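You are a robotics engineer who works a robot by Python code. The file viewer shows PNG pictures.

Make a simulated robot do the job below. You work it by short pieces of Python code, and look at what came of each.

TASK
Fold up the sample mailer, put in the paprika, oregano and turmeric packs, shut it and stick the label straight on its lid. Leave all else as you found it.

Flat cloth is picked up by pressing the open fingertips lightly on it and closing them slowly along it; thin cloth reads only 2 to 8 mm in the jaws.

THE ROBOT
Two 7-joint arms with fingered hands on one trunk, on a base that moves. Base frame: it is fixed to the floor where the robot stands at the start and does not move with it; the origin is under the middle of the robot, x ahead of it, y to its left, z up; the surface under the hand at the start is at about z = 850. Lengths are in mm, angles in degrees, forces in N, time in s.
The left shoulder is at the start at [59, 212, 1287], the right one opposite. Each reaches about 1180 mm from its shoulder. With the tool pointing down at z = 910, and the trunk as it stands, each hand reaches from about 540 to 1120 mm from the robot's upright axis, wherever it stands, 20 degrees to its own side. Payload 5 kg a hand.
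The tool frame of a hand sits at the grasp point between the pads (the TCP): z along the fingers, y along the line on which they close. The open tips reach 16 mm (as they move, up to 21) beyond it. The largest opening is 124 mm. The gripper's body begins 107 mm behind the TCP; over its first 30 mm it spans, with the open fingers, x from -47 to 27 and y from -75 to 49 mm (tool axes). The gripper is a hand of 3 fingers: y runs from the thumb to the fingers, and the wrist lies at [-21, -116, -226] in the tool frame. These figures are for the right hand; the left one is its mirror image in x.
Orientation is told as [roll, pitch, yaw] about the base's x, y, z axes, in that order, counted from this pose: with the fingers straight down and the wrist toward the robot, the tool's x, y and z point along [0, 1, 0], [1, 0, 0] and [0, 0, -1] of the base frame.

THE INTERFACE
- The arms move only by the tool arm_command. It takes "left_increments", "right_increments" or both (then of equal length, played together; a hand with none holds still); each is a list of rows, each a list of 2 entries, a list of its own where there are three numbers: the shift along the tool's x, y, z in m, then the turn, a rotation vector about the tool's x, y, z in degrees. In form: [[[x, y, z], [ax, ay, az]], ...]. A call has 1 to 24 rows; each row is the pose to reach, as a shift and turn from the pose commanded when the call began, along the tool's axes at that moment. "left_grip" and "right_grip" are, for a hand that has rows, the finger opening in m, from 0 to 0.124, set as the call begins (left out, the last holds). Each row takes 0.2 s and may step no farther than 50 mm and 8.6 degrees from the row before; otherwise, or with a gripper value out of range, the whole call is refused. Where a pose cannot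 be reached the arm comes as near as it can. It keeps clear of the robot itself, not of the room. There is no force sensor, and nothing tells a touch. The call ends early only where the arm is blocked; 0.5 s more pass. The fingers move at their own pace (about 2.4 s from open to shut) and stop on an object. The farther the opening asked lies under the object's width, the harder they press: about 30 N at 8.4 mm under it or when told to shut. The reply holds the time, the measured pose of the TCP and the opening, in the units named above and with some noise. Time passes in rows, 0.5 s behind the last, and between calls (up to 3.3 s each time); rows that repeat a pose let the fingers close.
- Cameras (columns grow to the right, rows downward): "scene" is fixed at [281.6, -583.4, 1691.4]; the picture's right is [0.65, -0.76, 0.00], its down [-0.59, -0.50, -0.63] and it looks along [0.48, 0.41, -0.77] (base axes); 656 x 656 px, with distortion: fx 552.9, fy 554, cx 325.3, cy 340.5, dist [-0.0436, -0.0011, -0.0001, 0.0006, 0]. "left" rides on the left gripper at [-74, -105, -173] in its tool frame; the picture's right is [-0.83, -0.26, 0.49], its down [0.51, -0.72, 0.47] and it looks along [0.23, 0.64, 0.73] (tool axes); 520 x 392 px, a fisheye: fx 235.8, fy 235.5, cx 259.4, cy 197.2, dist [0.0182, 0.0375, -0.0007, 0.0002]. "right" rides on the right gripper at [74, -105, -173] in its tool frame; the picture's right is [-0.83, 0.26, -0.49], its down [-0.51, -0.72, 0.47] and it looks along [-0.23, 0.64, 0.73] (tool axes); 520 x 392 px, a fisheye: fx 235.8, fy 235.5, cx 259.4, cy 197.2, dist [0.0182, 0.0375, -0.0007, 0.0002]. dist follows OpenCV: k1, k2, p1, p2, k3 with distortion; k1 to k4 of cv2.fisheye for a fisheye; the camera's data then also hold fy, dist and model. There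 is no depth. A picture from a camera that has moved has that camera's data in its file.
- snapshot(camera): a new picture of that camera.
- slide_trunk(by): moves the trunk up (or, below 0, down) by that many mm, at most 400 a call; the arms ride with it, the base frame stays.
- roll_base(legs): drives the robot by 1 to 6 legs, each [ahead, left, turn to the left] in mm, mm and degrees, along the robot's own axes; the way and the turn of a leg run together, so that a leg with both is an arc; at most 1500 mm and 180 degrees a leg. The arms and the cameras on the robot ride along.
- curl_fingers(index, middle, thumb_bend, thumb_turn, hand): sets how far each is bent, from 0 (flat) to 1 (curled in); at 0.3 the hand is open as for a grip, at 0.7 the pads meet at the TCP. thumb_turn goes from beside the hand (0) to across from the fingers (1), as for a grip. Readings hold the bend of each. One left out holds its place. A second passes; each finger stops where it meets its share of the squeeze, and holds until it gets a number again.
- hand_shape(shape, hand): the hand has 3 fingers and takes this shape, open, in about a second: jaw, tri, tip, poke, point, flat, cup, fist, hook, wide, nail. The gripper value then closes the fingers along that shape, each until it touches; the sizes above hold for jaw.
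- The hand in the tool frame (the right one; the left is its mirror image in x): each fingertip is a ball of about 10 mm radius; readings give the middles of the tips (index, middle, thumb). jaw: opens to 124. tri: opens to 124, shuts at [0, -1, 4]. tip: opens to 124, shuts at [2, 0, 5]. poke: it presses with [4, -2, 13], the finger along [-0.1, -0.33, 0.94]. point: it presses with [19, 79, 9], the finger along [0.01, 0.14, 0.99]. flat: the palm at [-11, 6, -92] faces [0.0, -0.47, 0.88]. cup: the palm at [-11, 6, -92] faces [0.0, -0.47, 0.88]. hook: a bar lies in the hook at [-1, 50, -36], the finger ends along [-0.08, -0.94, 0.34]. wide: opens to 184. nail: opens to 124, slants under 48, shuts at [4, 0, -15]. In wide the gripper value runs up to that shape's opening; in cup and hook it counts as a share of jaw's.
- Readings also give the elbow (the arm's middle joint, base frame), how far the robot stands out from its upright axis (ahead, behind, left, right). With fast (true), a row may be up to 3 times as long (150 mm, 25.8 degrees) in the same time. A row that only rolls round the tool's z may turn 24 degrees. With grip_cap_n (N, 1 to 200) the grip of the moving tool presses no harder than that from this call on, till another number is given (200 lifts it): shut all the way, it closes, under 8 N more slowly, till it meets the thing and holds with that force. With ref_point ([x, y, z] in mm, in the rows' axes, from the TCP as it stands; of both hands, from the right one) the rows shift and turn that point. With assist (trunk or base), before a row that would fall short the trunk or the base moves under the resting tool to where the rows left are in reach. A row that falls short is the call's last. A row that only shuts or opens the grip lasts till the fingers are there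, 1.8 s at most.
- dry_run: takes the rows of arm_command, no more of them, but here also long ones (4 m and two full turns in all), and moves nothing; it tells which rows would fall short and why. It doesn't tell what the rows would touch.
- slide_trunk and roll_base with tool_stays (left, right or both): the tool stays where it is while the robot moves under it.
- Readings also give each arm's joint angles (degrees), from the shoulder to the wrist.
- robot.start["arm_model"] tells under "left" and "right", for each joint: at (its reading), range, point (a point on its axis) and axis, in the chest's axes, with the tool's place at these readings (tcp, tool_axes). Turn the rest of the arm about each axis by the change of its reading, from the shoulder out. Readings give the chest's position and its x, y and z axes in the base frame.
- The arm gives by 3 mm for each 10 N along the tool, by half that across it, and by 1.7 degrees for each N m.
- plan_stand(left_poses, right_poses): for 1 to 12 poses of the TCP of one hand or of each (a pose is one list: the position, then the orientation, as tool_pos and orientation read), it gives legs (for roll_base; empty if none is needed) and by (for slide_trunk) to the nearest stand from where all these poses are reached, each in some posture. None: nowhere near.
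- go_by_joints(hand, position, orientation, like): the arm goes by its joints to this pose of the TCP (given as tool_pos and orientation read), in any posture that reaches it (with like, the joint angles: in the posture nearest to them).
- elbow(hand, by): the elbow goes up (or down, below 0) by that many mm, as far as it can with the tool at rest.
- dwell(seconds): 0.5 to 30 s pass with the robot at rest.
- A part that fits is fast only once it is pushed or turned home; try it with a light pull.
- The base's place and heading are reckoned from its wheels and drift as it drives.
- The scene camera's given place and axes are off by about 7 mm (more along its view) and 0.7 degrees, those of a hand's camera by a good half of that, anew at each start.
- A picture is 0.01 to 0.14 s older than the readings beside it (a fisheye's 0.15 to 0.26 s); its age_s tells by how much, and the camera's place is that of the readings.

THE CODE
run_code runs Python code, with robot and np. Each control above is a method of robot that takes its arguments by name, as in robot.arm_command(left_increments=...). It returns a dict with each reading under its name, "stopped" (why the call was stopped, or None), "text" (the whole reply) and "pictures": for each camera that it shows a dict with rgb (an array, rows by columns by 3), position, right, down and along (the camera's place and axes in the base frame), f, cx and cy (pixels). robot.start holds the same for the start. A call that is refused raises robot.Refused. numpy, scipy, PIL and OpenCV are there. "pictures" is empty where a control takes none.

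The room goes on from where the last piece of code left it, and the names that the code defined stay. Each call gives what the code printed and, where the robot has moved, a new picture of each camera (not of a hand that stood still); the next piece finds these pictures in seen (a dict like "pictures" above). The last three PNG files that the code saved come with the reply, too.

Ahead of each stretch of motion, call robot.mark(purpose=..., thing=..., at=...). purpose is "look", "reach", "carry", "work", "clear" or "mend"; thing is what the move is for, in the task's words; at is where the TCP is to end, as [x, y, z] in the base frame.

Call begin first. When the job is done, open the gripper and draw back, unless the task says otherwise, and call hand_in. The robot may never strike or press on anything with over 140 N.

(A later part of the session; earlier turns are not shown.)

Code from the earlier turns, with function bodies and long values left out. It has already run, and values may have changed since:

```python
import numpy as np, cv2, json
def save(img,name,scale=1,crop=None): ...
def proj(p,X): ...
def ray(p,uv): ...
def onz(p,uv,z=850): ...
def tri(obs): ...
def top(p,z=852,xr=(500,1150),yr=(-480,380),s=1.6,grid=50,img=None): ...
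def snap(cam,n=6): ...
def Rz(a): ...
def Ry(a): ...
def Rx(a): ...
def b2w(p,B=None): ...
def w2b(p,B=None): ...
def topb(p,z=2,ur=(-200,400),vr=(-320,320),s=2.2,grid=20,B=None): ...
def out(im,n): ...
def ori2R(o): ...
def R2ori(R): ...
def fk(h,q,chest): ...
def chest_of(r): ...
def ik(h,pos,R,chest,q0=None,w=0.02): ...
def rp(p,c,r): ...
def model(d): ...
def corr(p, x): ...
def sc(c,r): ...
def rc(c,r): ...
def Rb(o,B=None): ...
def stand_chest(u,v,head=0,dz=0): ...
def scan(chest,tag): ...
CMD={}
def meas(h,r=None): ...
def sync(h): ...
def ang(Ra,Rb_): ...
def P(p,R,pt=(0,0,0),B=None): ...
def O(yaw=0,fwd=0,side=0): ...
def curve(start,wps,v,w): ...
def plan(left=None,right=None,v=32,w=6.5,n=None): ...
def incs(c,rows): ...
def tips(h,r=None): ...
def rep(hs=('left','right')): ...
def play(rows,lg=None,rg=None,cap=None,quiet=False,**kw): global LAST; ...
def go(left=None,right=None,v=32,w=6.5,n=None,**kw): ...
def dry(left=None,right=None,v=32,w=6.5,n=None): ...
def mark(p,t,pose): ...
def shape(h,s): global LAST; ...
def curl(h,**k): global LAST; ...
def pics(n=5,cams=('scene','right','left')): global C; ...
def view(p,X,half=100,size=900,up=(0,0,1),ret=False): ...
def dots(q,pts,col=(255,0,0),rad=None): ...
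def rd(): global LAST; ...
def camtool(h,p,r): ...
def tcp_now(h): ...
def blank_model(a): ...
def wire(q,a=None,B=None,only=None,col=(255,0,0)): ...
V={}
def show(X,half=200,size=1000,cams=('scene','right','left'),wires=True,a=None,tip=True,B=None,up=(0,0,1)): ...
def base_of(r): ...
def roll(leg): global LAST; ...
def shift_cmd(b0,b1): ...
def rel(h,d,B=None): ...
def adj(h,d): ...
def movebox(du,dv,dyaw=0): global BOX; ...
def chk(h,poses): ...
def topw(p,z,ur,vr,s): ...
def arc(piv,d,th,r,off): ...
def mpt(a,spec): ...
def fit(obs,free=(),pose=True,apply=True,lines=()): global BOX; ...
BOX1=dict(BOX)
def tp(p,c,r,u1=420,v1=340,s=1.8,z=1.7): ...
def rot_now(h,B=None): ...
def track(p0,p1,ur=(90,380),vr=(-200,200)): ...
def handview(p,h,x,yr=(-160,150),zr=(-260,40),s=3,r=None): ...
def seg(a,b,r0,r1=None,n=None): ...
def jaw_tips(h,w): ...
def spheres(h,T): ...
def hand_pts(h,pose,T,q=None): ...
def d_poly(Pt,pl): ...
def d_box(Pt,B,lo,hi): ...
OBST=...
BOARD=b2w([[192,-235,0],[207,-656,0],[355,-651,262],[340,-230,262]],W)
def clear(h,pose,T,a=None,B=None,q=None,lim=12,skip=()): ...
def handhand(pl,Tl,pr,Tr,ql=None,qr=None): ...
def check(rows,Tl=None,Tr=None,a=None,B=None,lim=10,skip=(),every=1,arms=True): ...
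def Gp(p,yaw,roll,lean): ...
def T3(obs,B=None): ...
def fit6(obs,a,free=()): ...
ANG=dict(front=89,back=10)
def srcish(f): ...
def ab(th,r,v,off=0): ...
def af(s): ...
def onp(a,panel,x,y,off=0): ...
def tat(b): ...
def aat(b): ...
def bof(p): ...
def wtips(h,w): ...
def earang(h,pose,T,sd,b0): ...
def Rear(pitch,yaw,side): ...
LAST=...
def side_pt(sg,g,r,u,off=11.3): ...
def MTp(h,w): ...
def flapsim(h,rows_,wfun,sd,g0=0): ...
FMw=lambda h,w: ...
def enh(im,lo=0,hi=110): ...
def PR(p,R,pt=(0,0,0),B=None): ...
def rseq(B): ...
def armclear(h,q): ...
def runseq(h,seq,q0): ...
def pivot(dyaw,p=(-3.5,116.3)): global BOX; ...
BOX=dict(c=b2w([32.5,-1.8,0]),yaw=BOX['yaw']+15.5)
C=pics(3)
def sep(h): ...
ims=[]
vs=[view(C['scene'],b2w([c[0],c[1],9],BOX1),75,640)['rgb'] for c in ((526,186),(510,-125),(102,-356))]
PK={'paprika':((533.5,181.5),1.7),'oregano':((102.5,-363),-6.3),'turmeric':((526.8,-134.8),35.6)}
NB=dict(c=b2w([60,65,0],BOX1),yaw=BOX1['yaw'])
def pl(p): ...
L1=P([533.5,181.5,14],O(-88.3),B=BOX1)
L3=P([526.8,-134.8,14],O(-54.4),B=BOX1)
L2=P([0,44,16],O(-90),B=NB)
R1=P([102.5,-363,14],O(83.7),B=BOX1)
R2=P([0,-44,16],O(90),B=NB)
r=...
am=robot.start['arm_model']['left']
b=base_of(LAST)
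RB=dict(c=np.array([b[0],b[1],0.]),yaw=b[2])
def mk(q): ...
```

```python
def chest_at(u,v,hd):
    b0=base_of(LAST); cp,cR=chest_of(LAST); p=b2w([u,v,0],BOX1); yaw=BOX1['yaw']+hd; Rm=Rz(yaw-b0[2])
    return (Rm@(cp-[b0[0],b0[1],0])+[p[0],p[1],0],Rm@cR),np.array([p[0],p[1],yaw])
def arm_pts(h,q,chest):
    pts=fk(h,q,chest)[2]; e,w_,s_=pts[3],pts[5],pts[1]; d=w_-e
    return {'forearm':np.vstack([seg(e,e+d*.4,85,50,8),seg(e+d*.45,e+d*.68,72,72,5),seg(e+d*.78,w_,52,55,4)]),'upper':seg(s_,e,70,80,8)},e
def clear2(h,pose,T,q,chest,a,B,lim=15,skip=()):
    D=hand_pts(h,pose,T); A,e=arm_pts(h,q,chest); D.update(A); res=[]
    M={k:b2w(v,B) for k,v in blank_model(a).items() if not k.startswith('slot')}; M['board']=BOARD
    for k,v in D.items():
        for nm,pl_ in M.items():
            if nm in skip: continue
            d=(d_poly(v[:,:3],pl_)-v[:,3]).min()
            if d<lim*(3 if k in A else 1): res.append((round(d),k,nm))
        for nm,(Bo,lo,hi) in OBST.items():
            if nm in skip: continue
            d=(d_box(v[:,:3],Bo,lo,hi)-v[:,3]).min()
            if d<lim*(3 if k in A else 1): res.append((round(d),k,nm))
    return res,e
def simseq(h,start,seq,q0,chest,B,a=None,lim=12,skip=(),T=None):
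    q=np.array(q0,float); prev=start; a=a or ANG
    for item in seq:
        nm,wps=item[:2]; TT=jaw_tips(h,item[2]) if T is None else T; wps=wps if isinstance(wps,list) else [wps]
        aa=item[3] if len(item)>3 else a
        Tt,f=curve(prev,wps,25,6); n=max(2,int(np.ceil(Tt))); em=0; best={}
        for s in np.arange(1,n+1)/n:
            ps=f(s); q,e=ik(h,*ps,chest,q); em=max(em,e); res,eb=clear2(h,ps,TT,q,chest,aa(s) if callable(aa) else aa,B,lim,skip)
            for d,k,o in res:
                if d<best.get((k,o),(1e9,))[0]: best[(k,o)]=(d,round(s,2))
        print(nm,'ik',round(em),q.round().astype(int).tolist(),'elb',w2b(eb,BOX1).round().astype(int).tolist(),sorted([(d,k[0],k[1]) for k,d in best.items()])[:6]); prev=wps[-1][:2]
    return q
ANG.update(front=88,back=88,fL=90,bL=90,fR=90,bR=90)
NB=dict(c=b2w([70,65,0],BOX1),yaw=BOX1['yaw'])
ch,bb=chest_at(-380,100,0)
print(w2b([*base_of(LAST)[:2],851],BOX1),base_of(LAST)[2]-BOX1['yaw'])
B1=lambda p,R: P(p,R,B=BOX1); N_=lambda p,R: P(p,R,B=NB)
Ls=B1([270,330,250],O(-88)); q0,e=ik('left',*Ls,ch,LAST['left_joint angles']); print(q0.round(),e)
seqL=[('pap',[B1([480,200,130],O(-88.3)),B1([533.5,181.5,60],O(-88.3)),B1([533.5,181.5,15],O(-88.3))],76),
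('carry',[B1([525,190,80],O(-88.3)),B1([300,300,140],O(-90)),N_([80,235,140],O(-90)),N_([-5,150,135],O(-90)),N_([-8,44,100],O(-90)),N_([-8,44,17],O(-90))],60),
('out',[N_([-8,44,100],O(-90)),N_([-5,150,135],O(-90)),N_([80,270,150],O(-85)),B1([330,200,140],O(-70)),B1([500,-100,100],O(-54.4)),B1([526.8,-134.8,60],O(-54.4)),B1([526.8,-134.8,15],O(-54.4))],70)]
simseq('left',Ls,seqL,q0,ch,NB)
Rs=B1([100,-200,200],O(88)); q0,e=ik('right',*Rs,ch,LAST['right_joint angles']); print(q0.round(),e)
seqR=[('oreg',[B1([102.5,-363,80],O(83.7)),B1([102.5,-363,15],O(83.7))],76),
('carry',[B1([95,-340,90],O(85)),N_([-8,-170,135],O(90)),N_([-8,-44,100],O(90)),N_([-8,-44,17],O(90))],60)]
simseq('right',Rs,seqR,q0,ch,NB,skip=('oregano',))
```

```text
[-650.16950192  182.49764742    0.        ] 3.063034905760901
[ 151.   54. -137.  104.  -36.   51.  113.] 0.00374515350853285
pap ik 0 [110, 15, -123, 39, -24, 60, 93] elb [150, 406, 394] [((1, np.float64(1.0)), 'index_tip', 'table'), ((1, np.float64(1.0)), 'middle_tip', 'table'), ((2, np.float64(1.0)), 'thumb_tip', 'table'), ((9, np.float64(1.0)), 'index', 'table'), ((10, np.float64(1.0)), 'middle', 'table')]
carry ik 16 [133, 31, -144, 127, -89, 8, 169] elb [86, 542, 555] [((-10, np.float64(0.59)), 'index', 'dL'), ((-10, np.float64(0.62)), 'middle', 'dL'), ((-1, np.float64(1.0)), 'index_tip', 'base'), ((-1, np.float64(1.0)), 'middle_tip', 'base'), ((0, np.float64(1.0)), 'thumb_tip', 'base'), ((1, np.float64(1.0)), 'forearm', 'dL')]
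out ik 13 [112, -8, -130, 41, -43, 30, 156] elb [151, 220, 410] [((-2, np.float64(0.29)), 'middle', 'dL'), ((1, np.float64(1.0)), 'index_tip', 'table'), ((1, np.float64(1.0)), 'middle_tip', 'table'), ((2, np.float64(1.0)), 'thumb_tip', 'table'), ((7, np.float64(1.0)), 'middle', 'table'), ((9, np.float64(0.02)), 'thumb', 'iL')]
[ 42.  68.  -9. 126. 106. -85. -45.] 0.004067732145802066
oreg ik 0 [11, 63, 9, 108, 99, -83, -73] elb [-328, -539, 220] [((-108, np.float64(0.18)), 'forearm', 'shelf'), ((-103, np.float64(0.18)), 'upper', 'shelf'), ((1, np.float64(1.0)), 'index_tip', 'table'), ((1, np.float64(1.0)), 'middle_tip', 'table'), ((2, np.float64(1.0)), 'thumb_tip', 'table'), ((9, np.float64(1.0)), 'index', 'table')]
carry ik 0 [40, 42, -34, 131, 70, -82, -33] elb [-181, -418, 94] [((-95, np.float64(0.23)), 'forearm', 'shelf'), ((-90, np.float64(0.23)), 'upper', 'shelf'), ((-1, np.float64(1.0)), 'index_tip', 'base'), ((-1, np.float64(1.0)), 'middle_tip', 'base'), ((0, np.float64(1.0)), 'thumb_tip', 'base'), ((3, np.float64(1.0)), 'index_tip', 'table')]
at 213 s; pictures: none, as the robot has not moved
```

```python
import io,contextlib
def simL(base,nb,side=0):
    global NB
    NB=dict(c=b2w([nb[0],nb[1],0],BOX1),yaw=BOX1['yaw'])
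    ch,bb=chest_at(*base)
    # left arm rides from the lifted pose at the present stand
    q=np.array(LAST['left_joint angles']); p0=P([0,230,190],O(-86),B=BOX)
    Tt,f=curve(CMD['left'],[p0],25,6)
    for s in np.linspace(0,1,8): q,e=ik('left',*f(s),chest_of(LAST),q)
    Ls=fk('left',q,ch)[:2]
    print('== base',base,'box',nb,'start',w2b(Ls[0],BOX1).round(),q.round())
    seqL=[('pap',[B1([480,215,120],O(-88.3,0,side)),B1([533.5,181.5,60],O(-88.3,0,side)),B1([533.5,181.5,16],O(-88.3,0,side))],76),
    ('carry',[B1([525,195,80],O(-88.3,0,side)),N_([200,255,140],O(-90,0,side)),N_([60,255,145],O(-90,0,side)),N_([-10,160,140],O(-90,0,side)),N_([-8,44,100],O(-90,0,side)),N_([-8,44,18],O(-90,0,side))],60),
    ('out',[N_([-8,44,100],O(-90,0,side)),N_([-10,160,140],O(-90,0,side)),N_([60,260,150],O(-85,0,side)),N_([220,200,140],O(-75,0,side)),B1([500,-100,100],O(-54.4,0,side)),B1([526.8,-134.8,60],O(-54.4,0,side)),B1([526.8,-134.8,16],O(-54.4,0,side))],70)]
    simseq('left',Ls,seqL,q,ch,NB,skip=('table','base'))
for base,nb,sd in (((-380,100,0),(130,65),0),((-420,100,0),(130,65),10),((-430,60,0),(130,65),10),((-450,130,-12),(130,65),10),((-420,100,0),(170,65),10)):
    simL(base,nb,sd)
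```

```text
== base (-380, 100, 0) box (130, 65) start [288. 176. 190.] [ 141.   38. -132.  102.  -33.   41.  114.]
pap ik 0 [110, 15, -122, 39, -24, 60, 93] elb [150, 407, 394] []
carry ik 0 [134, 29, -144, 122, -82, 7, 163] elb [91, 527, 563] [((6, np.float64(0.58)), 'middle', 'dL'), ((19, np.float64(1.0)), 'forearm', 'dL'), ((32, np.float64(1.0)), 'forearm', 'lid'), ((34, np.float64(0.97)), 'forearm', 'tuck')]
out ik 0 [112, -8, -130, 41, -43, 30, 156] elb [152, 221, 410] [((6, np.float64(0.3)), 'middle', 'dL'), ((8, np.float64(1.0)), 'forearm', 'tuck'), ((9, np.float64(0.02)), 'thumb', 'iL'), ((11, np.float64(0.02)), 'thumb', 'sL')]
== base (-420, 100, 0) box (130, 65) start [248. 176. 190.] [ 141.   38. -132.  102.  -33.   41.  114.]
pap ik 0 [109, 15, -120, 39, -27, 52, 88] elb [109, 408, 389] []
carry ik 6 [107, 45, -110, 122, -110, 34, 169] elb [-1, 629, 390] [((7, np.float64(0.58)), 'middle', 'dL')]
out ik 0 [110, -12, -132, 33, -51, 29, 158] elb [102, 184, 394] [((-25, np.float64(1.0)), 'forearm', 'tuck'), ((9, np.float64(0.02)), 'thumb', 'iL'), ((9, np.float64(0.32)), 'middle', 'dL'), ((11, np.float64(0.02)), 'thumb', 'sL'), ((33, np.float64(1.0)), 'forearm', 'lid')]
== base (-430, 60, 0) box (130, 65) start [238. 136. 190.] [ 141.   38. -132.  102.  -33.   41.  114.]
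pap ik 0 [108, 16, -119, 33, -26, 56, 84] elb [98, 371, 380] []
carry ik 0 [126, 42, -133, 122, -104, 18, 169] elb [0, 573, 497] [((7, np.float64(0.58)), 'middle', 'dL')]
out ik 0 [111, -8, -128, 36, -55, 29, 158] elb [101, 181, 397] [((-25, np.float64(1.0)), 'forearm', 'tuck'), ((9, np.float64(0.02)), 'thumb', 'iL'), ((9, np.float64(0.32)), 'middle', 'dL'), ((11, np.float64(0.02)), 'thumb', 'sL'), ((34, np.float64(1.0)), 'forearm', 'lid')]
== base (-450, 130, -12) box (130, 65) start [219.  65. 190.] [ 141.   38. -132.  102.  -33.   41.  114.]
pap ik 0 [111, 28, -122, 44, -25, 49, 89] elb [122, 429, 404] [((-10, np.float64(0.06)), 'palm', 'tuck'), ((-6, np.float64(0.06)), 'index', 'lid'), ((-6, np.float64(0.06)), 'index', 'tuck'), ((2, np.float64(0.06)), 'index_tip', 'lid')]
carry ik 0 [94, 58, -95, 124, -113, 41, 169] elb [0, 644, 341] [((7, np.float64(0.58)), 'middle', 'dL')]
out ik 0 [89, 1, -51, 36, -132, 52, 161] elb [86, 208, 263] [((-55, np.float64(0.95)), 'forearm', 'tuck'), ((-31, np.float64(1.0)), 'forearm', 'lid'), ((-3, np.float64(1.0)), 'forearm', 'dL'), ((9, np.float64(0.02)), 'thumb', 'iL'), ((9, np.float64(0.32)), 'middle', 'dL'), ((11, np.float64(0.02)), 'thumb', 'sL')]
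== base (-420, 100, 0) box (170, 65) start [248. 176. 190.] [ 141.   38. -132.  102.  -33.   41.  114.]
pap ik 0 [109, 15, -120, 39, -27, 52, 88] elb [109, 408, 389] [((-14, np.float64(0.06)), 'palm', 'tuck'), ((-9, np.float64(0.06)), 'index', 'tuck'), ((-4, np.float64(0.06)), 'index', 'lid'), ((2, np.float64(0.06)), 'index_tip', 'lid')]
carry ik 0 [125, 36, -131, 117, -101, 17, 169] elb [40, 572, 498] [((7, np.float64(0.57)), 'middle', 'dL')]
out ik 0 [110, -12, -132, 33, -51, 29, 158] elb [102, 185, 394] [((-47, np.float64(1.0)), 'forearm', 'tuck'), ((8, np.float64(0.32)), 'middle', 'dL'), ((9, np.float64(0.02)), 'thumb', 'iL'), ((11, np.float64(0.02)), 'thumb', 'sL'), ((12, np.float64(0.68)), 'cam', 'tuck'), ((17, np.float64(1.0)), 'forearm', 'lid')]
at 213 s; pictures: none, as the robot has not moved
```

```python
def ride(h,wps,ch):
    q=np.array(LAST[h+'_joint angles']); Tt,f=curve(CMD[h],wps,25,6)
    for s in np.linspace(0,1,14): q,e=ik(h,*f(s),chest_of(LAST),q)
    return fk(h,q,ch)[:2],q
def sim6(base,nb,oy=-96.3):
    global NB
    NB=dict(c=b2w([nb[0],nb[1],0],BOX1),yaw=BOX1['yaw'])
    ch,bb=chest_at(*base)
    Ls,q=ride('left',[P([0,130,130],O(-86),B=BOX),P([0,330,190],O(-86),B=BOX)],ch)
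    print('== base',base,'box',nb,'start',w2b(Ls[0],BOX1).round(),q.round())
    seqL=[('pap',[B1([480,215,120],O(-88.3)),B1([533.5,181.5,60],O(-88.3)),B1([533.5,181.5,15],O(-88.3))],76),
    ('carry',[B1([525,195,80],O(-88.3)),N_([200,260,140],O(-70)),N_([50,260,150],O(-40)),N_([-20,170,145],O(-10)),N_([-3,52,100],O(0)),N_([-3,52,18],O(0))],60),
    ('out',[N_([-3,52,100],O(0)),N_([-20,170,145],O(0)),N_([40,265,150],O(-15)),N_([220,220,150],O(-35)),B1([500,-100,100],O(-54.4)),B1([526.8,-134.8,60],O(-54.4)),B1([526.8,-134.8,15],O(-54.4))],70)]
    simseq('left',Ls,seqL,q,ch,NB,skip=('table','base'))
    Rs,q=ride('right',[N_([0,-116,20],O(90)),N_([0,-116,120],O(90)),B1([-130,-130,170],O(20))],ch)
    print('R start',w2b(Rs[0],BOX1).round(),q.round())
    seqR=[('oreg',[B1([102.5,-363,80],O(oy)),B1([102.5,-363,15],O(oy))],76),
    ('carry',[B1([95,-340,90],O(oy)),N_([-15,-170,135],O(-20)),N_([-3,-52,100],O(0)),N_([-3,-52,18],O(0))],60),
    ('turm',[N_([-3,-52,100],O(0)),N_([-20,-170,145],O(0)),N_([40,-260,160],O(-15)),B1([300,-170,160],O(-35)),B1([500,-120,100],O(-54.4)),B1([526.8,-134.8,60],O(-54.4)),B1([526.8,-134.8,15],O(-54.4))],70)]
    simseq('right',Rs,seqR,q,ch,NB,skip=('table','base','oregano'))
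sim6((-390,100,0),(70,65))
sim6((-410,160,0),(70,65))
```

```text
== base (-390, 100, 0) box (70, 65) start [291. 275. 190.] [ 141.   46. -133.   99.  -34.   49.  107.]
pap ik 0 [109, 13, -122, 34, -24, 62, 92] elb [142, 389, 383] []
carry ik 198 [87, 37, -98, 140, 22, -99, 101] elb [31, 574, 255] [((8, np.float64(1.0)), 'middle', 'back'), ((9, np.float64(0.97)), 'middle', 'lid'), ((10, np.float64(1.0)), 'index', 'back'), ((11, np.float64(0.97)), 'index', 'lid')]
out ik 73 [93, -6, -71, 37, 73, -51, -19] elb [120, 230, 287] [((-45, np.float64(1.0)), 'forearm', 'tuck'), ((-16, np.float64(1.0)), 'forearm', 'lid'), ((-10, np.float64(1.0)), 'forearm', 'dL'), ((-10, np.float64(1.0)), 'upper', 'tuck'), ((5, np.float64(1.0)), 'upper', 'dL'), ((6, np.float64(0.02)), 'middle', 'lid')]
R start [ 113. -240.  170.] [ 18.  60.  13. 140.  61. -82.  22.]
oreg ik 6 [85, 75, -86, 126, 51, -107, 149] elb [-189, -564, 364] [((-116, np.float64(0.73)), 'forearm', 'shelf'), ((-111, np.float64(0.73)), 'upper', 'shelf')]
carry ik 71 [83, 48, -94, 141, 23, -93, 93] elb [-27, -442, 265] [((-77, np.float64(0.04)), 'forearm', 'shelf'), ((-72, np.float64(0.04)), 'upper', 'shelf'), ((8, np.float64(1.0)), 'middle', 'back'), ((9, np.float64(0.96)), 'middle', 'lid'), ((10, np.float64(1.0)), 'index', 'back'), ((11, np.float64(0.96)), 'index', 'lid')]
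turm ik 77 [105, 28, -102, 69, 52, -80, 105] elb [103, -307, 371] [((-83, np.float64(0.36)), 'forearm', 'shelf'), ((-78, np.float64(0.36)), 'upper', 'shelf'), ((6, np.float64(0.03)), 'middle', 'lid'), ((6, np.float64(0.76)), 'middle', 'board'), ((8, np.float64(0.03)), 'middle', 'back'), ((9, np.float64(0.03)), 'index', 'back')]
== base (-410, 160, 0) box (70, 65) start [271. 335. 190.] [ 141.   46. -133.   99.  -34.   49.  107.]
pap ik 1 [103, -1, -121, 9, -22, 72, 90] elb [119, 334, 335] []
carry ik 194 [129, 8, -135, 134, 40, -75, 142] elb [116, 417, 546] [((8, np.float64(1.0)), 'middle', 'back'), ((9, np.float64(0.97)), 'middle', 'lid'), ((10, np.float64(1.0)), 'index', 'back'), ((11, np.float64(0.97)), 'index', 'lid')]
out ik 49 [99, -20, -89, 11, 101, -43, -32] elb [76, 174, 333] [((-51, np.float64(1.0)), 'forearm', 'tuck'), ((6, np.float64(0.02)), 'middle', 'lid'), ((8, np.float64(0.02)), 'middle', 'back'), ((9, np.float64(0.02)), 'index', 'back'), ((9, np.float64(0.02)), 'index', 'lid'), ((9, np.float64(1.0)), 'upper', 'tuck')]
R start [  93. -180.  170.] [ 18.  60.  13. 140.  61. -82.  22.]
oreg ik 0 [55, 76, -51, 120, 45, -108, 136] elb [-253, -507, 324] [((-56, np.float64(0.82)), 'forearm', 'shelf'), ((-51, np.float64(0.82)), 'upper', 'shelf')]
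carry ik 58 [94, 57, -104, 141, 24, -80, 93] elb [-82, -436, 335] [((-61, np.float64(0.28)), 'forearm', 'shelf'), ((-56, np.float64(0.28)), 'upper', 'shelf'), ((8, np.float64(1.0)), 'middle', 'back'), ((9, np.float64(0.96)), 'middle', 'lid'), ((10, np.float64(1.0)), 'index', 'back'), ((11, np.float64(0.96)), 'index', 'lid')]
turm ik 61 [106, 30, -103, 65, 53, -75, 100] elb [76, -264, 376] [((-68, np.float64(0.33)), 'forearm', 'shelf'), ((-63, np.float64(0.33)), 'upper', 'shelf'), ((6, np.float64(0.03)), 'middle', 'lid'), ((6, np.float64(0.76)), 'middle', 'board'), ((8, np.float64(0.03)), 'middle', 'back'), ((9, np.float64(0.03)), 'index', 'back')]
at 213 s; pictures: none, as the robot has not moved
```

```python
NB=dict(c=b2w([72,70,0],BOX1),yaw=BOX1['yaw'])
ch0=chest_of(LAST); SK=('table','base','oregano')
qR=np.array(LAST['right_joint angles'])
seqR=[('slide',[N_([-2,-118,20],O(90,2))],8),
('up',[N_([-2,-116,60],O(90,2)),N_([-5,-125,115],O(90))],40),
('oreg',[B1([95,-300,110],O(86)),B1([102.5,-363,60],O(83.7)),B1([102.5,-363,15],O(83.7))],76),
('carry',[B1([100,-355,70],O(84)),N_([-8,-190,125],O(88)),N_([-8,-70,120],O(90)),N_([-8,-44,80],O(90)),N_([-8,-44,18],O(90))],60),
('ride',[N_([-8,-44,90],O(90)),N_([-20,-130,170],O(50)),B1([170,-170,255],O(-10)),B1([280,-75,260],O(-51.4))],70)]
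qR2=simseq('right',CMD['right'],seqR,qR,ch0,NB,skip=SK)
qL=np.array(LAST['left_joint angles'])
seqL=[('up',[P([0,125,110],O(-84),B=BOX),B1([40,330,150],O(-85)),B1([290,335,140],O(-85.3))],100)]
qL2=simseq('left',CMD['left'],seqL,qL,ch0,NB,skip=SK)
ch1,bb=chest_at(-420,120,0)
Rs=fk('right',qR2,ch1)[:2]; Ls=fk('left',qL2,ch1)[:2]; print(w2b(Rs[0],BOX1).round(),w2b(Ls[0],BOX1).round())
qR3=simseq('right',Rs,[('turm',[B1([526.8,-134.8,70],O(-54.4)),B1([526.8,-134.8,15],O(-54.4))],76),('lift',[B1([520,-134.8,100],O(-54.4)),B1([440,-150,260],O(-40))],60)],qR2,ch1,NB,skip=SK)
qL3=simseq('left',Ls,[('pap',[B1([533.5,181.5,60],O(-88.3,0,8)),B1([533.5,181.5,16],O(-88.3,0,8))],76),('lift',[B1([525,195,80],O(-88.3,0,8)),B1([400,335,140],O(-88.3,0,8))],60)],qL2,ch1,NB,skip=SK)
ch2,bb=chest_at(-600,120,0)
Rs=fk('right',qR3,ch2)[:2]; Ls=fk('left',qL3,ch2)[:2]; print(w2b(Rs[0],BOX1).round(),w2b(Ls[0],BOX1).round())
qL4=simseq('left',Ls,[('place',[N_([40,260,150],O(-90,0,8)),N_([-10,160,135],O(-90,0,8)),N_([-8,44,90],O(-90,0,8)),N_([-8,44,19],O(-90,0,8))],60)],qL3,ch2,NB,skip=SK)
qR4=simseq('right',Rs,[('place',[N_([20,-215,220],O(-15)),N_([-15,-110,150],O(0)),N_([-3,0,100],O(0)),N_([-3,0,36],O(0))],60)],qR3,ch2,NB,skip=SK)
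```

```text
slide ik 0 [59, 42, -30, 88, 87, -86, -63] elb [-318, -320, 161] [((-11, np.float64(0.25)), 'middle_tip', 'iR'), ((-10, np.float64(0.25)), 'index', 'front'), ((-9, np.float64(0.25)), 'index_tip', 'front'), ((-9, np.float64(0.25)), 'index_tip', 'iR'), ((-7, np.float64(0.25)), 'middle_tip', 'fR'), ((-6, np.float64(0.25)), 'index_tip', 'fR')]
up ik 0 [65, 44, -29, 92, 89, -92, -56] elb [-298, -332, 196] []
oreg ik 0 [67, 51, -25, 55, 91, -95, -91] elb [-319, -374, 234] []
carry ik 0 [61, 38, -34, 91, 82, -85, -56] elb [-299, -290, 150] [((23, np.float64(1.0)), 'forearm', 'dR'), ((32, np.float64(1.0)), 'forearm', 'lid'), ((34, np.float64(0.95)), 'forearm', 'tuck')]
ride ik 0 [88, 25, -37, 76, 13, -111, 66] elb [-154, -184, 279] [((9, np.float64(0.04)), 'thumb', 'iR'), ((9, np.float64(0.48)), 'middle', 'dR'), ((11, np.float64(0.04)), 'thumb', 'sR'), ((11, np.float64(0.52)), 'middle_tip', 'dR'), ((34, np.float64(0.04)), 'forearm', 'tuck')]
up ik 0 [116, 13, -122, 31, -23, 71, 95] elb [-132, 501, 443] [((-8, np.float64(0.05)), 'index', 'front'), ((-7, np.float64(0.05)), 'index_tip', 'front')]
[ 495. -187.  260.] [527. 222. 140.]
turm ik 0 [77, 18, -42, 62, 7, -92, 76] elb [33, -216, 191] [((0, np.float64(1.0)), 'forearm', 'dR'), ((10, np.float64(0.09)), 'middle', 'board')]
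lift ik 0 [83, 29, -36, 91, 20, -111, 60] elb [28, -304, 250] [((0, np.float64(0.82)), 'middle', 'board'), ((7, np.float64(0.09)), 'forearm', 'dR')]
pap ik 0 [109, 12, -121, 34, -25, 55, 89] elb [113, 402, 384] []
lift ik 0 [130, 41, -129, 79, -32, 47, 96] elb [12, 623, 528] []
[ 260. -150.  260.] [220. 335. 140.]
place ik 0 [130, 25, -139, 103, -42, 13, 119] elb [-108, 516, 542] []
place ik 0 [58, 29, -48, 117, 18, -94, 53] elb [-269, -299, 99] [((9, np.float64(1.0)), 'middle', 'back'), ((9, np.float64(1.0)), 'middle', 'lid'), ((11, np.float64(0.45)), 'index', 'dR'), ((11, np.float64(1.0)), 'index', 'back')]
at 213 s; pictures: none, as the robot has not moved
```

```python
movebox(0,-1.6,0)
NB=dict(c=b2w([72,100,0],BOX1),yaw=BOX1['yaw'])
seat=PR([-2.8,121,17.5],O(-90,2))
endR=PR([-2.8,121,19.5],O(-90,2),B=NB)
mark('work','sample mailer (press the right side wall home)',seat)
play(plan(right=[seat],n=3))
print('sep',sep('right'))
rl=plan(left=[P([5,112,70],O(-82,-2)),P([15,135,125],O(-84)),B1([50,330,150],O(-85))],n=11)['left']
rr=[seat]*3+plan(right=[endR],n=8)['right']
mark('carry','sample mailer (slide it fully onto the bench)',endR)
play({'left':rl,'right':rr})
print('sep',sep('right'))
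BOX_prev=BOX; BOX=dict(NB)
up=PR([-4,117,75],O(-90,1))
mark('clear','sample mailer',up)
play({'right':[PR([-2.8,119,20],O(-90,2)),PR([-2.8,117,22],O(-90,2))]+[PR([-3,117,h],O(-90,1)) for h in (32,50,66)]+[up]},rg=50)
pics(4)
show([0,0,50],half={'scene':190,'right':170,'left':190})
```

```text
["right joints allow a turn about the tool's z of: [130.0, -140.0]"]
right tcp [  -1.1 -117.4   21.1] err [1.7 3.6 3.6] aerr 0.8 w 13.3 bend [0.68, 0.68, 0.68, 1.0] 
   tips(box) [[-10.3, -102.5, 17.2], [15.0, -100.8, 19.5], [-1.7, -126.8, 19.5]] tool [[9.3, 14.6, 4.5], [-16.0, 16.6, 2.4], [0.5, -9.5, 1.2]] 
   q [47.4, 49.8, -24.6, 103.4, 88.0, -79.7, -54.7] elb [-358. -463.  157.]
sep 25.1
["left joints allow a turn about the tool's z of: [310.0, -30.0]", "right joints allow a turn about the tool's z of: [140.0, -130.0]"]
left tcp [ 35.4 272.4 151.6] err [1.1 2.2 1.6] aerr 0.3 w 123.3 bend [0.3, 0.3, 0.3, 0.97] 
   tips(box) [[37.5, 202.1, 147.2], [61.9, 205.6, 146.0], [24.2, 342.8, 149.5]] tool [[-9.0, 69.8, 4.3], [15.6, 70.2, 5.5], [0.1, -71.3, 2.2]] 
   q [134.1, 40.8, -127.8, 96.5, -39.2, 42.0, 116.6] elb [-294.  626.  547.]
right tcp [ 80.4 -78.2  19.5] err [0.4 0.2 0. ] aerr 0.4 w 13.3 bend [0.69, 0.68, 0.67, 1.0] 
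   tips(box) [[71.4, -65.9, 17.2], [94.8, -62.2, 17.0], [80.5, -88.2, 18.6]] tool [[8.1, 12.8, 2.8], [-15.5, 14.8, 3.1], [0.6, -10.0, 0.5]] 
   q [60.3, 40.9, -31.1, 89.1, 86.2, -85.2, -60.7] elb [-277. -398.  157.]
sep 23.8
["right joints allow a turn about the tool's z of: [130.0, -130.0]"]
right tcp [  -3.2 -118.5   72.3] err [ 0.8 -1.5 -2.7] aerr 0.3 w 50.0 bend [0.54, 0.54, 0.55, 1.0] 
   tips(box) [[-11.2, -82.3, 67.5], [13.0, -83.3, 69.0], [-2.7, -154.3, 68.3]] tool [[8.2, 36.1, 5.4], [-16.0, 35.2, 3.9], [-0.7, -35.9, 3.4]] 
   q [63.8, 41.4, -30.8, 92.2, 86.7, -88.8, -55.8] elb [-366. -414.  172.]
at 218 s; pictures: scene, right, left, a.png, b.png, c.png
```

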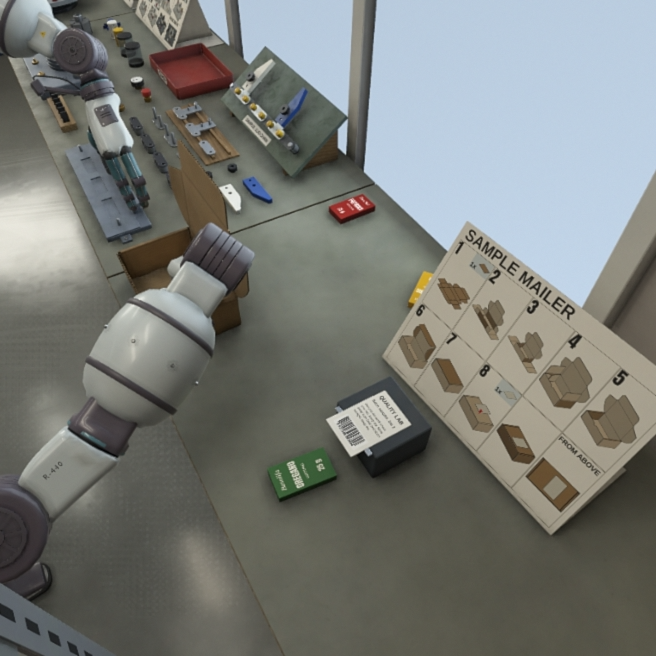

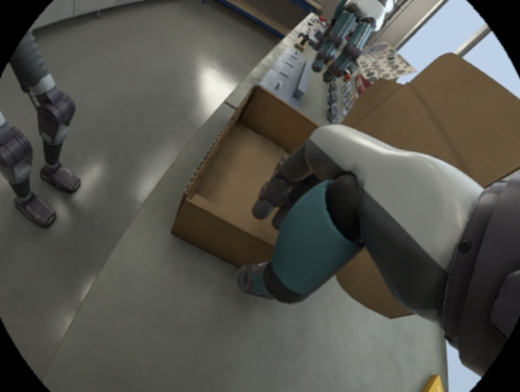

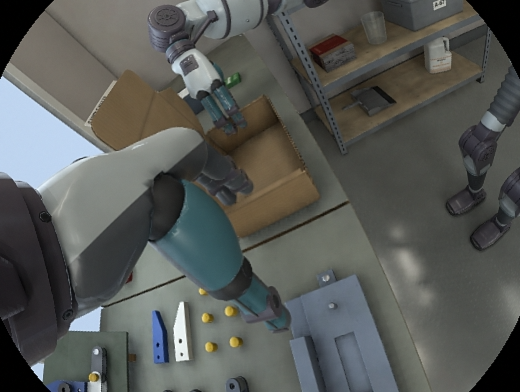

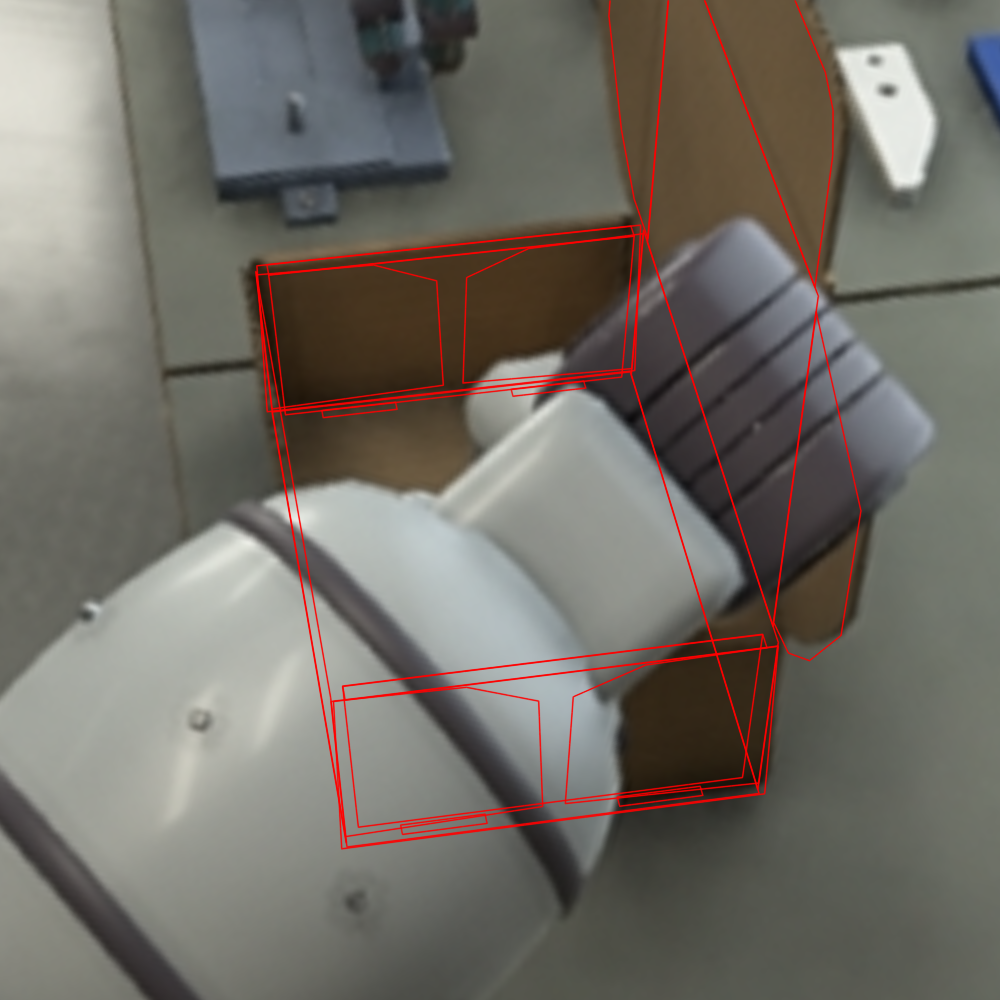

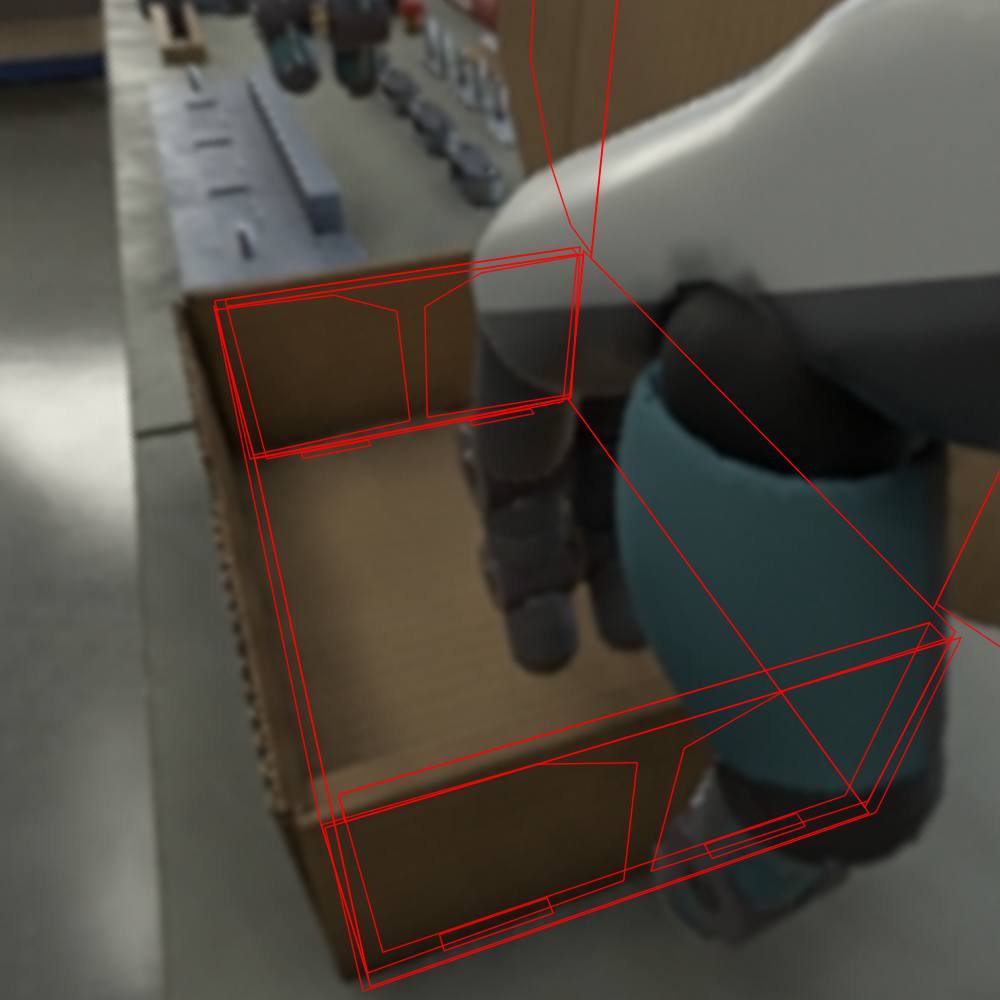

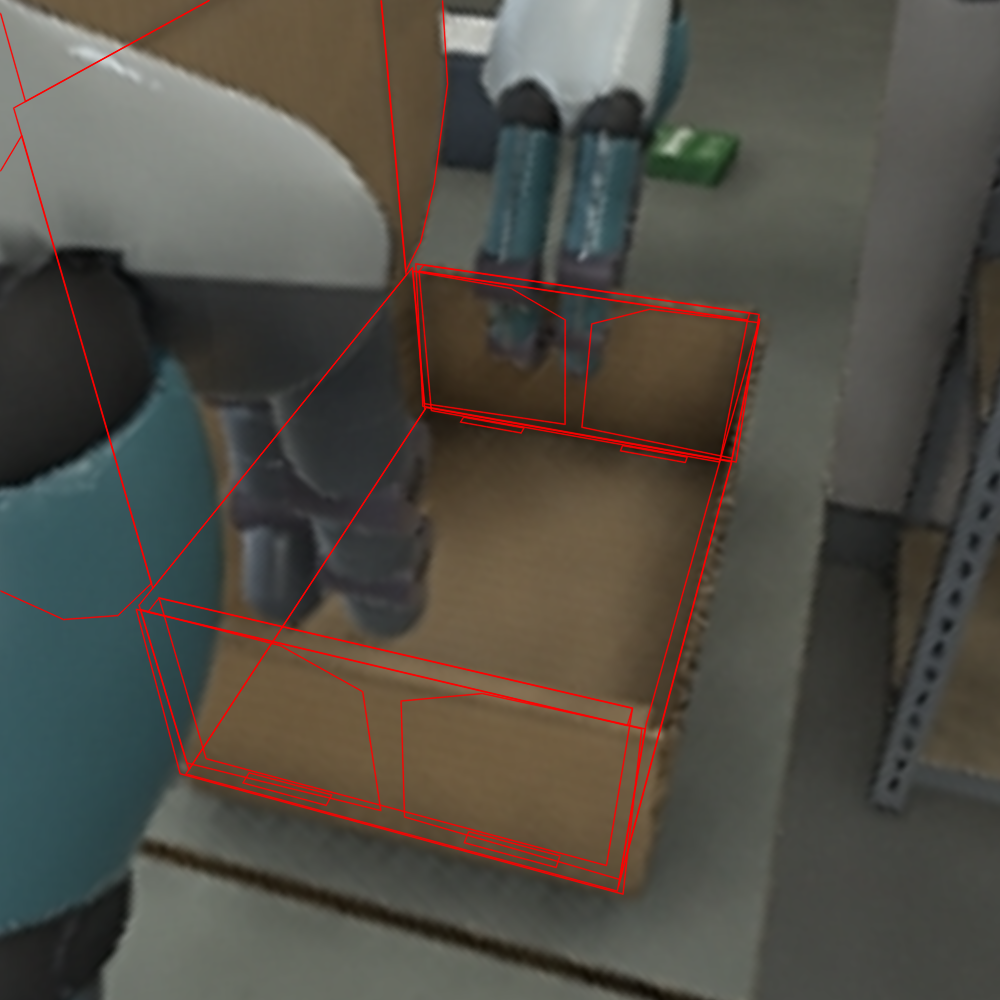

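```python
fit([(V['scene'],(254,262),('oL',1)),(V['scene'],(633,217),('oL',2)),(V['scene'],(766,792),('oR',0)),(V['right'],(342,980),('oR',3)),(V['right'],(293,822),('oR',2)),(V['right'],(186,297),('oL',1)),(V['left'],(640,893),('oL',0)),(V['left'],(662,738),('oL',1)),(V['left'],(757,308),('oR',2))])
print(w2b(BOX['c'],BOX1).round(1),BOX['yaw']-BOX1['yaw'])
def packpts(name,h=18):
    (u,v),yw=PK[name]; return b2w(np.array([[49,28,0],[49,-28,0],[-49,-28,0],[-49,28,0]])@Rz(yw).T+[u,v,h],BOX1)
def showpack(name,cams,half=90):
    ims=[]
    for k in cams:
        q=view(C[k],packpts(name,9).mean(0),half,640); V[k]=q; im=q['rgb'].copy()
        for h in (0,18): cv2.polylines(im,[proj(q,packpts(name,h)).round().astype(np.int32)],True,(255,0,255) if h else (0,255,255),1)
        ims.append(im)
    out(np.hstack(ims),'a.png')
showpack('oregano',('scene','left'))
N_=lambda p,R: P(p,R)
wp=[N_([-5,-125,118],O(90)),B1([92,-290,115],O(86)),B1([102.5,-363,75],O(83.7))]
simseq('right',CMD['right'],[('to oregano',wp,80),('down',[B1([102.5,-363,15],O(83.7))],80)],LAST['right_joint angles'],chest_of(LAST),BOX,skip=('table','oregano'))
```

```text
move [-3.5  2.2  0.6] {} res [4.  2.9 3.8 3.4 3.8 5.9 2.7 1.3 4.5] []
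[ 68.5 102.2   0. ] 0.5936375375139775
to oregano ik 0 [69, 53, -25, 59, 92, -99, -86] elb [-319, -387, 252] []
down ik 0 [67, 51, -25, 56, 91, -95, -90] elb [-320, -377, 232] []
at 218 s; pictures: a.png
```

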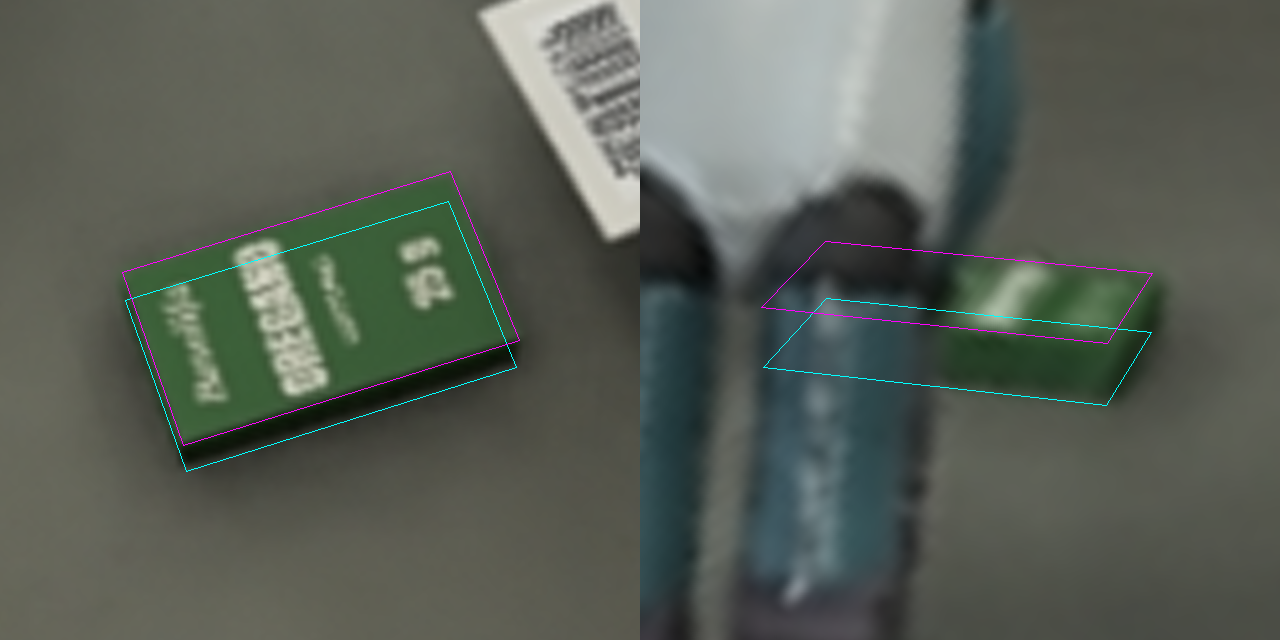

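```python
def simY(base,side=8):
    ch0=chest_of(LAST); print('==',base)
    with contextlib.redirect_stdout(io.StringIO()):
        qR=simseq('right',CMD['right'],[('a',wp,80),('d',[B1([102.5,-363,15],O(83.7))],80),('u',[B1([100,-355,70],O(84)),B1([40,-200,135],O(88))],60)],LAST['right_joint angles'],ch0,BOX,skip=SK)
        qL=simseq('left',CMD['left'],[('a',[B1([200,360,130],O(-88,0,side))],80)],LAST['left_joint angles'],ch0,BOX,skip=SK)
    b0=w2b([*base_of(LAST)[:2],851],BOX1); Rs=B1([40,-200,135],O(88))
    for s in np.linspace(0,1,8):
        ch,_=chest_at(b0[0]+(base[0]-b0[0])*s,b0[1]+(base[1]-b0[1])*s,3+(base[2]-3)*s); qR,e=ik('right',*Rs,ch,qR)
    print('R stays',qR.round(),round(e),clear2('right',Rs,jaw_tips('right',56),qR,ch,ANG,BOX,25,SK)[0],w2b(arm_pts('right',qR,ch)[1],BOX1).round())
    Ls=fk('left',qL,ch)[:2]; print('L at',w2b(Ls[0],BOX1).round())
    simseq('left',Ls,[('pap',[B1([533.5,181.5,60],O(-88.3,0,side)),B1([533.5,181.5,16],O(-88.3,0,side))],76),
      ('carry',[B1([525,195,80],O(-88.3,0,side)),N_([200,250,140],O(-90,0,side)),N_([55,262,145],O(-90,0,side)),N_([-12,160,140],O(-90,0,side)),N_([-8,44,100],O(-90,0,side)),N_([-8,44,19],O(-90,0,side))],60)],qL,ch,BOX,skip=SK,lim=15)
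    simseq('right',Rs,[('place',[N_([-10,-100,125],O(90)),N_([-8,-44,90],O(90)),N_([-8,-44,18],O(90))],60),
      ('out',[N_([-8,-44,95],O(90)),N_([-15,-150,160],O(85)),N_([70,-240,200],O(70)),B1([300,-120,200],O(20)),B1([470,-110,130],O(-50)),B1([526.8,-134.8,60],O(-54.4))],70),('turm',[B1([526.8,-134.8,15],O(-54.4))],76)],qR,ch,BOX,skip=SK,lim=15)
simY((-425,183,3)); simY((-425,140,0)); simY((-440,183,8))
```

```text
== (-425, 183, 3)
R stays [  8.  66.  21. 122. 105. -87. -59.] 0 [(-10, 'forearm', 'shelf'), (-5, 'upper', 'shelf')] [-344. -468.  250.]
L at [425. 360. 130.]
pap ik 0 [105, -1, -114, 20, -31, 60, 90] elb [99, 385, 350] []
carry ik 31 [136, 18, -144, 121, -86, 2, 169] elb [56, 550, 586] [((13, np.float64(0.97)), 'thumb', 'iL'), ((14, np.float64(0.97)), 'thumb', 'sL'), ((14, np.float64(1.0)), 'forearm', 'dL'), ((29, np.float64(1.0)), 'forearm', 'lid'), ((30, np.float64(1.0)), 'forearm', 'tuck')]
place ik 0 [38, 48, -27, 127, 77, -80, -39] elb [-215, -361, 120] [((-12, np.float64(0.07)), 'forearm', 'shelf'), ((-7, np.float64(0.07)), 'upper', 'shelf'), ((13, np.float64(0.93)), 'thumb', 'iR'), ((14, np.float64(0.93)), 'thumb', 'sR'), ((23, np.float64(1.0)), 'forearm', 'dR'), ((32, np.float64(1.0)), 'forearm', 'lid')]
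out ik 0 [76, 24, -33, 67, 7, -94, 69] elb [30, -185, 191] [((-1, np.float64(0.32)), 'middle', 'dR'), ((4, np.float64(0.32)), 'middle_tip', 'dR'), ((4, np.float64(0.37)), 'index', 'dR'), ((9, np.float64(0.03)), 'thumb', 'iR'), ((9, np.float64(0.32)), 'forearm', 'shelf'), ((9, np.float64(0.37)), 'index_tip', 'dR')]
turm ik 0 [74, 24, -34, 64, 6, -90, 70] elb [22, -180, 177] [((3, np.float64(1.0)), 'forearm', 'dR')]
== (-425, 140, 0)
R stays [ 24.  73.  -1. 125. 106. -78. -55.] 0 [(-71, 'forearm', 'shelf'), (-66, 'upper', 'shelf')] [-326. -529.  294.]
L at [434. 272. 130.]
pap ik 0 [107, 11, -115, 32, -32, 56, 91] elb [111, 408, 371] []
carry ik 0 [80, 49, -81, 129, -116, 53, 166] elb [-71, 688, 252] [((13, np.float64(0.97)), 'thumb', 'iL'), ((14, np.float64(0.97)), 'thumb', 'sL')]
place ik 0 [47, 42, -37, 126, 73, -80, -35] elb [-190, -379, 109] [((-61, np.float64(0.07)), 'forearm', 'shelf'), ((-56, np.float64(0.07)), 'upper', 'shelf'), ((13, np.float64(0.93)), 'thumb', 'iR'), ((14, np.float64(0.93)), 'thumb', 'sR'), ((23, np.float64(1.0)), 'forearm', 'dR'), ((32, np.float64(1.0)), 'forearm', 'lid')]
out ik 0 [79, 19, -39, 64, 7, -95, 72] elb [35, -205, 200] [((-19, np.float64(0.32)), 'forearm', 'shelf'), ((-14, np.float64(0.32)), 'upper', 'shelf'), ((-1, np.float64(0.32)), 'middle', 'dR'), ((4, np.float64(0.32)), 'middle_tip', 'dR'), ((4, np.float64(0.37)), 'index', 'dR'), ((9, np.float64(0.03)), 'thumb', 'iR')]
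turm ik 0 [77, 18, -39, 61, 6, -91, 73] elb [28, -200, 186] [((13, np.float64(1.0)), 'forearm', 'dR')]
== (-440, 183, 8)
R stays [  2.  60.  32. 122. 103. -93. -58.] 0 [(13, 'forearm', 'shelf'), (18, 'upper', 'shelf')] [-341. -445.  216.]
L at [392. 433. 130.]
pap ik 20 [103, -11, -123, 9, -22, 61, 86] elb [60, 348, 335] []
carry ik 15 [137, 10, -144, 122, -5, -8, 91] elb [26, 525, 601] [((13, np.float64(0.97)), 'thumb', 'iL'), ((14, np.float64(0.97)), 'thumb', 'sL')]
place ik 0 [32, 51, -19, 127, 78, -79, -40] elb [-215, -364, 130] [((8, np.float64(0.21)), 'forearm', 'shelf'), ((13, np.float64(0.21)), 'upper', 'shelf'), ((13, np.float64(0.93)), 'thumb', 'iR'), ((14, np.float64(0.93)), 'thumb', 'sR'), ((23, np.float64(1.0)), 'forearm', 'dR'), ((32, np.float64(1.0)), 'forearm', 'lid')]
out ik 0 [74, 29, -30, 67, 7, -94, 69] elb [30, -183, 190] [((-1, np.float64(0.32)), 'middle', 'dR'), ((4, np.float64(0.32)), 'middle_tip', 'dR'), ((4, np.float64(0.37)), 'index', 'dR'), ((9, np.float64(0.03)), 'thumb', 'iR'), ((9, np.float64(0.37)), 'index_tip', 'dR'), ((11, np.float64(0.03)), 'thumb', 'sR')]
turm ik 0 [72, 28, -30, 65, 6, -90, 70] elb [22, -178, 175] [((2, np.float64(1.0)), 'forearm', 'dR')]
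at 218 s; pictures: none, as the robot has not moved
```

```python
g=B1([101.5,-363,16.5],O(83.7))
rows=plan(right=wp+[g+(22,)],v=34)
mark('reach','oregano pack',g)
play(rows,rg=78)
play({'right':[g]},rg=0,cap=14)
pics(2); showpack('oregano',('scene','right','left'))
```

```text
["right joints allow a turn about the tool's z of: [180.0, -90.0]"]
right tcp [  26.7 -465.7   15.3] err [-1.5 -0.2 -1.2] aerr 0.3 w 76.5 bend [0.45, 0.45, 0.46, 0.99] 
   tips(box) [[23.6, -416.2, 10.3], [49.0, -419.2, 11.0], [21.3, -514.2, 12.3]] tool [[9.0, 48.7, 5.1], [-16.5, 48.8, 4.5], [-0.5, -48.8, 2.8]] 
   q [66.1, 51.3, -24.7, 55.7, 90.8, -95.1, -90.6] elb [-395. -478.  233.]
["right joints allow a turn about the tool's z of: [180.0, -90.0]"]
right tcp [  26.6 -465.9   15.1] err [-1.5 -0.4 -1.4] aerr 0.2 w 51.4 bend [0.54, 0.54, 0.52, 1.0] 
   tips(box) [[22.8, -430.7, 9.6], [46.9, -433.9, 10.4], [22.0, -502.1, 11.6]] tool [[8.0, 34.5, 5.6], [-16.3, 34.2, 4.7], [0.3, -36.5, 3.4]] 
   q [66.1, 51.3, -24.8, 55.8, 90.7, -95.1, -90.6] elb [-395. -478.  233.]
at 224 s; pictures: scene, right, a.png
```

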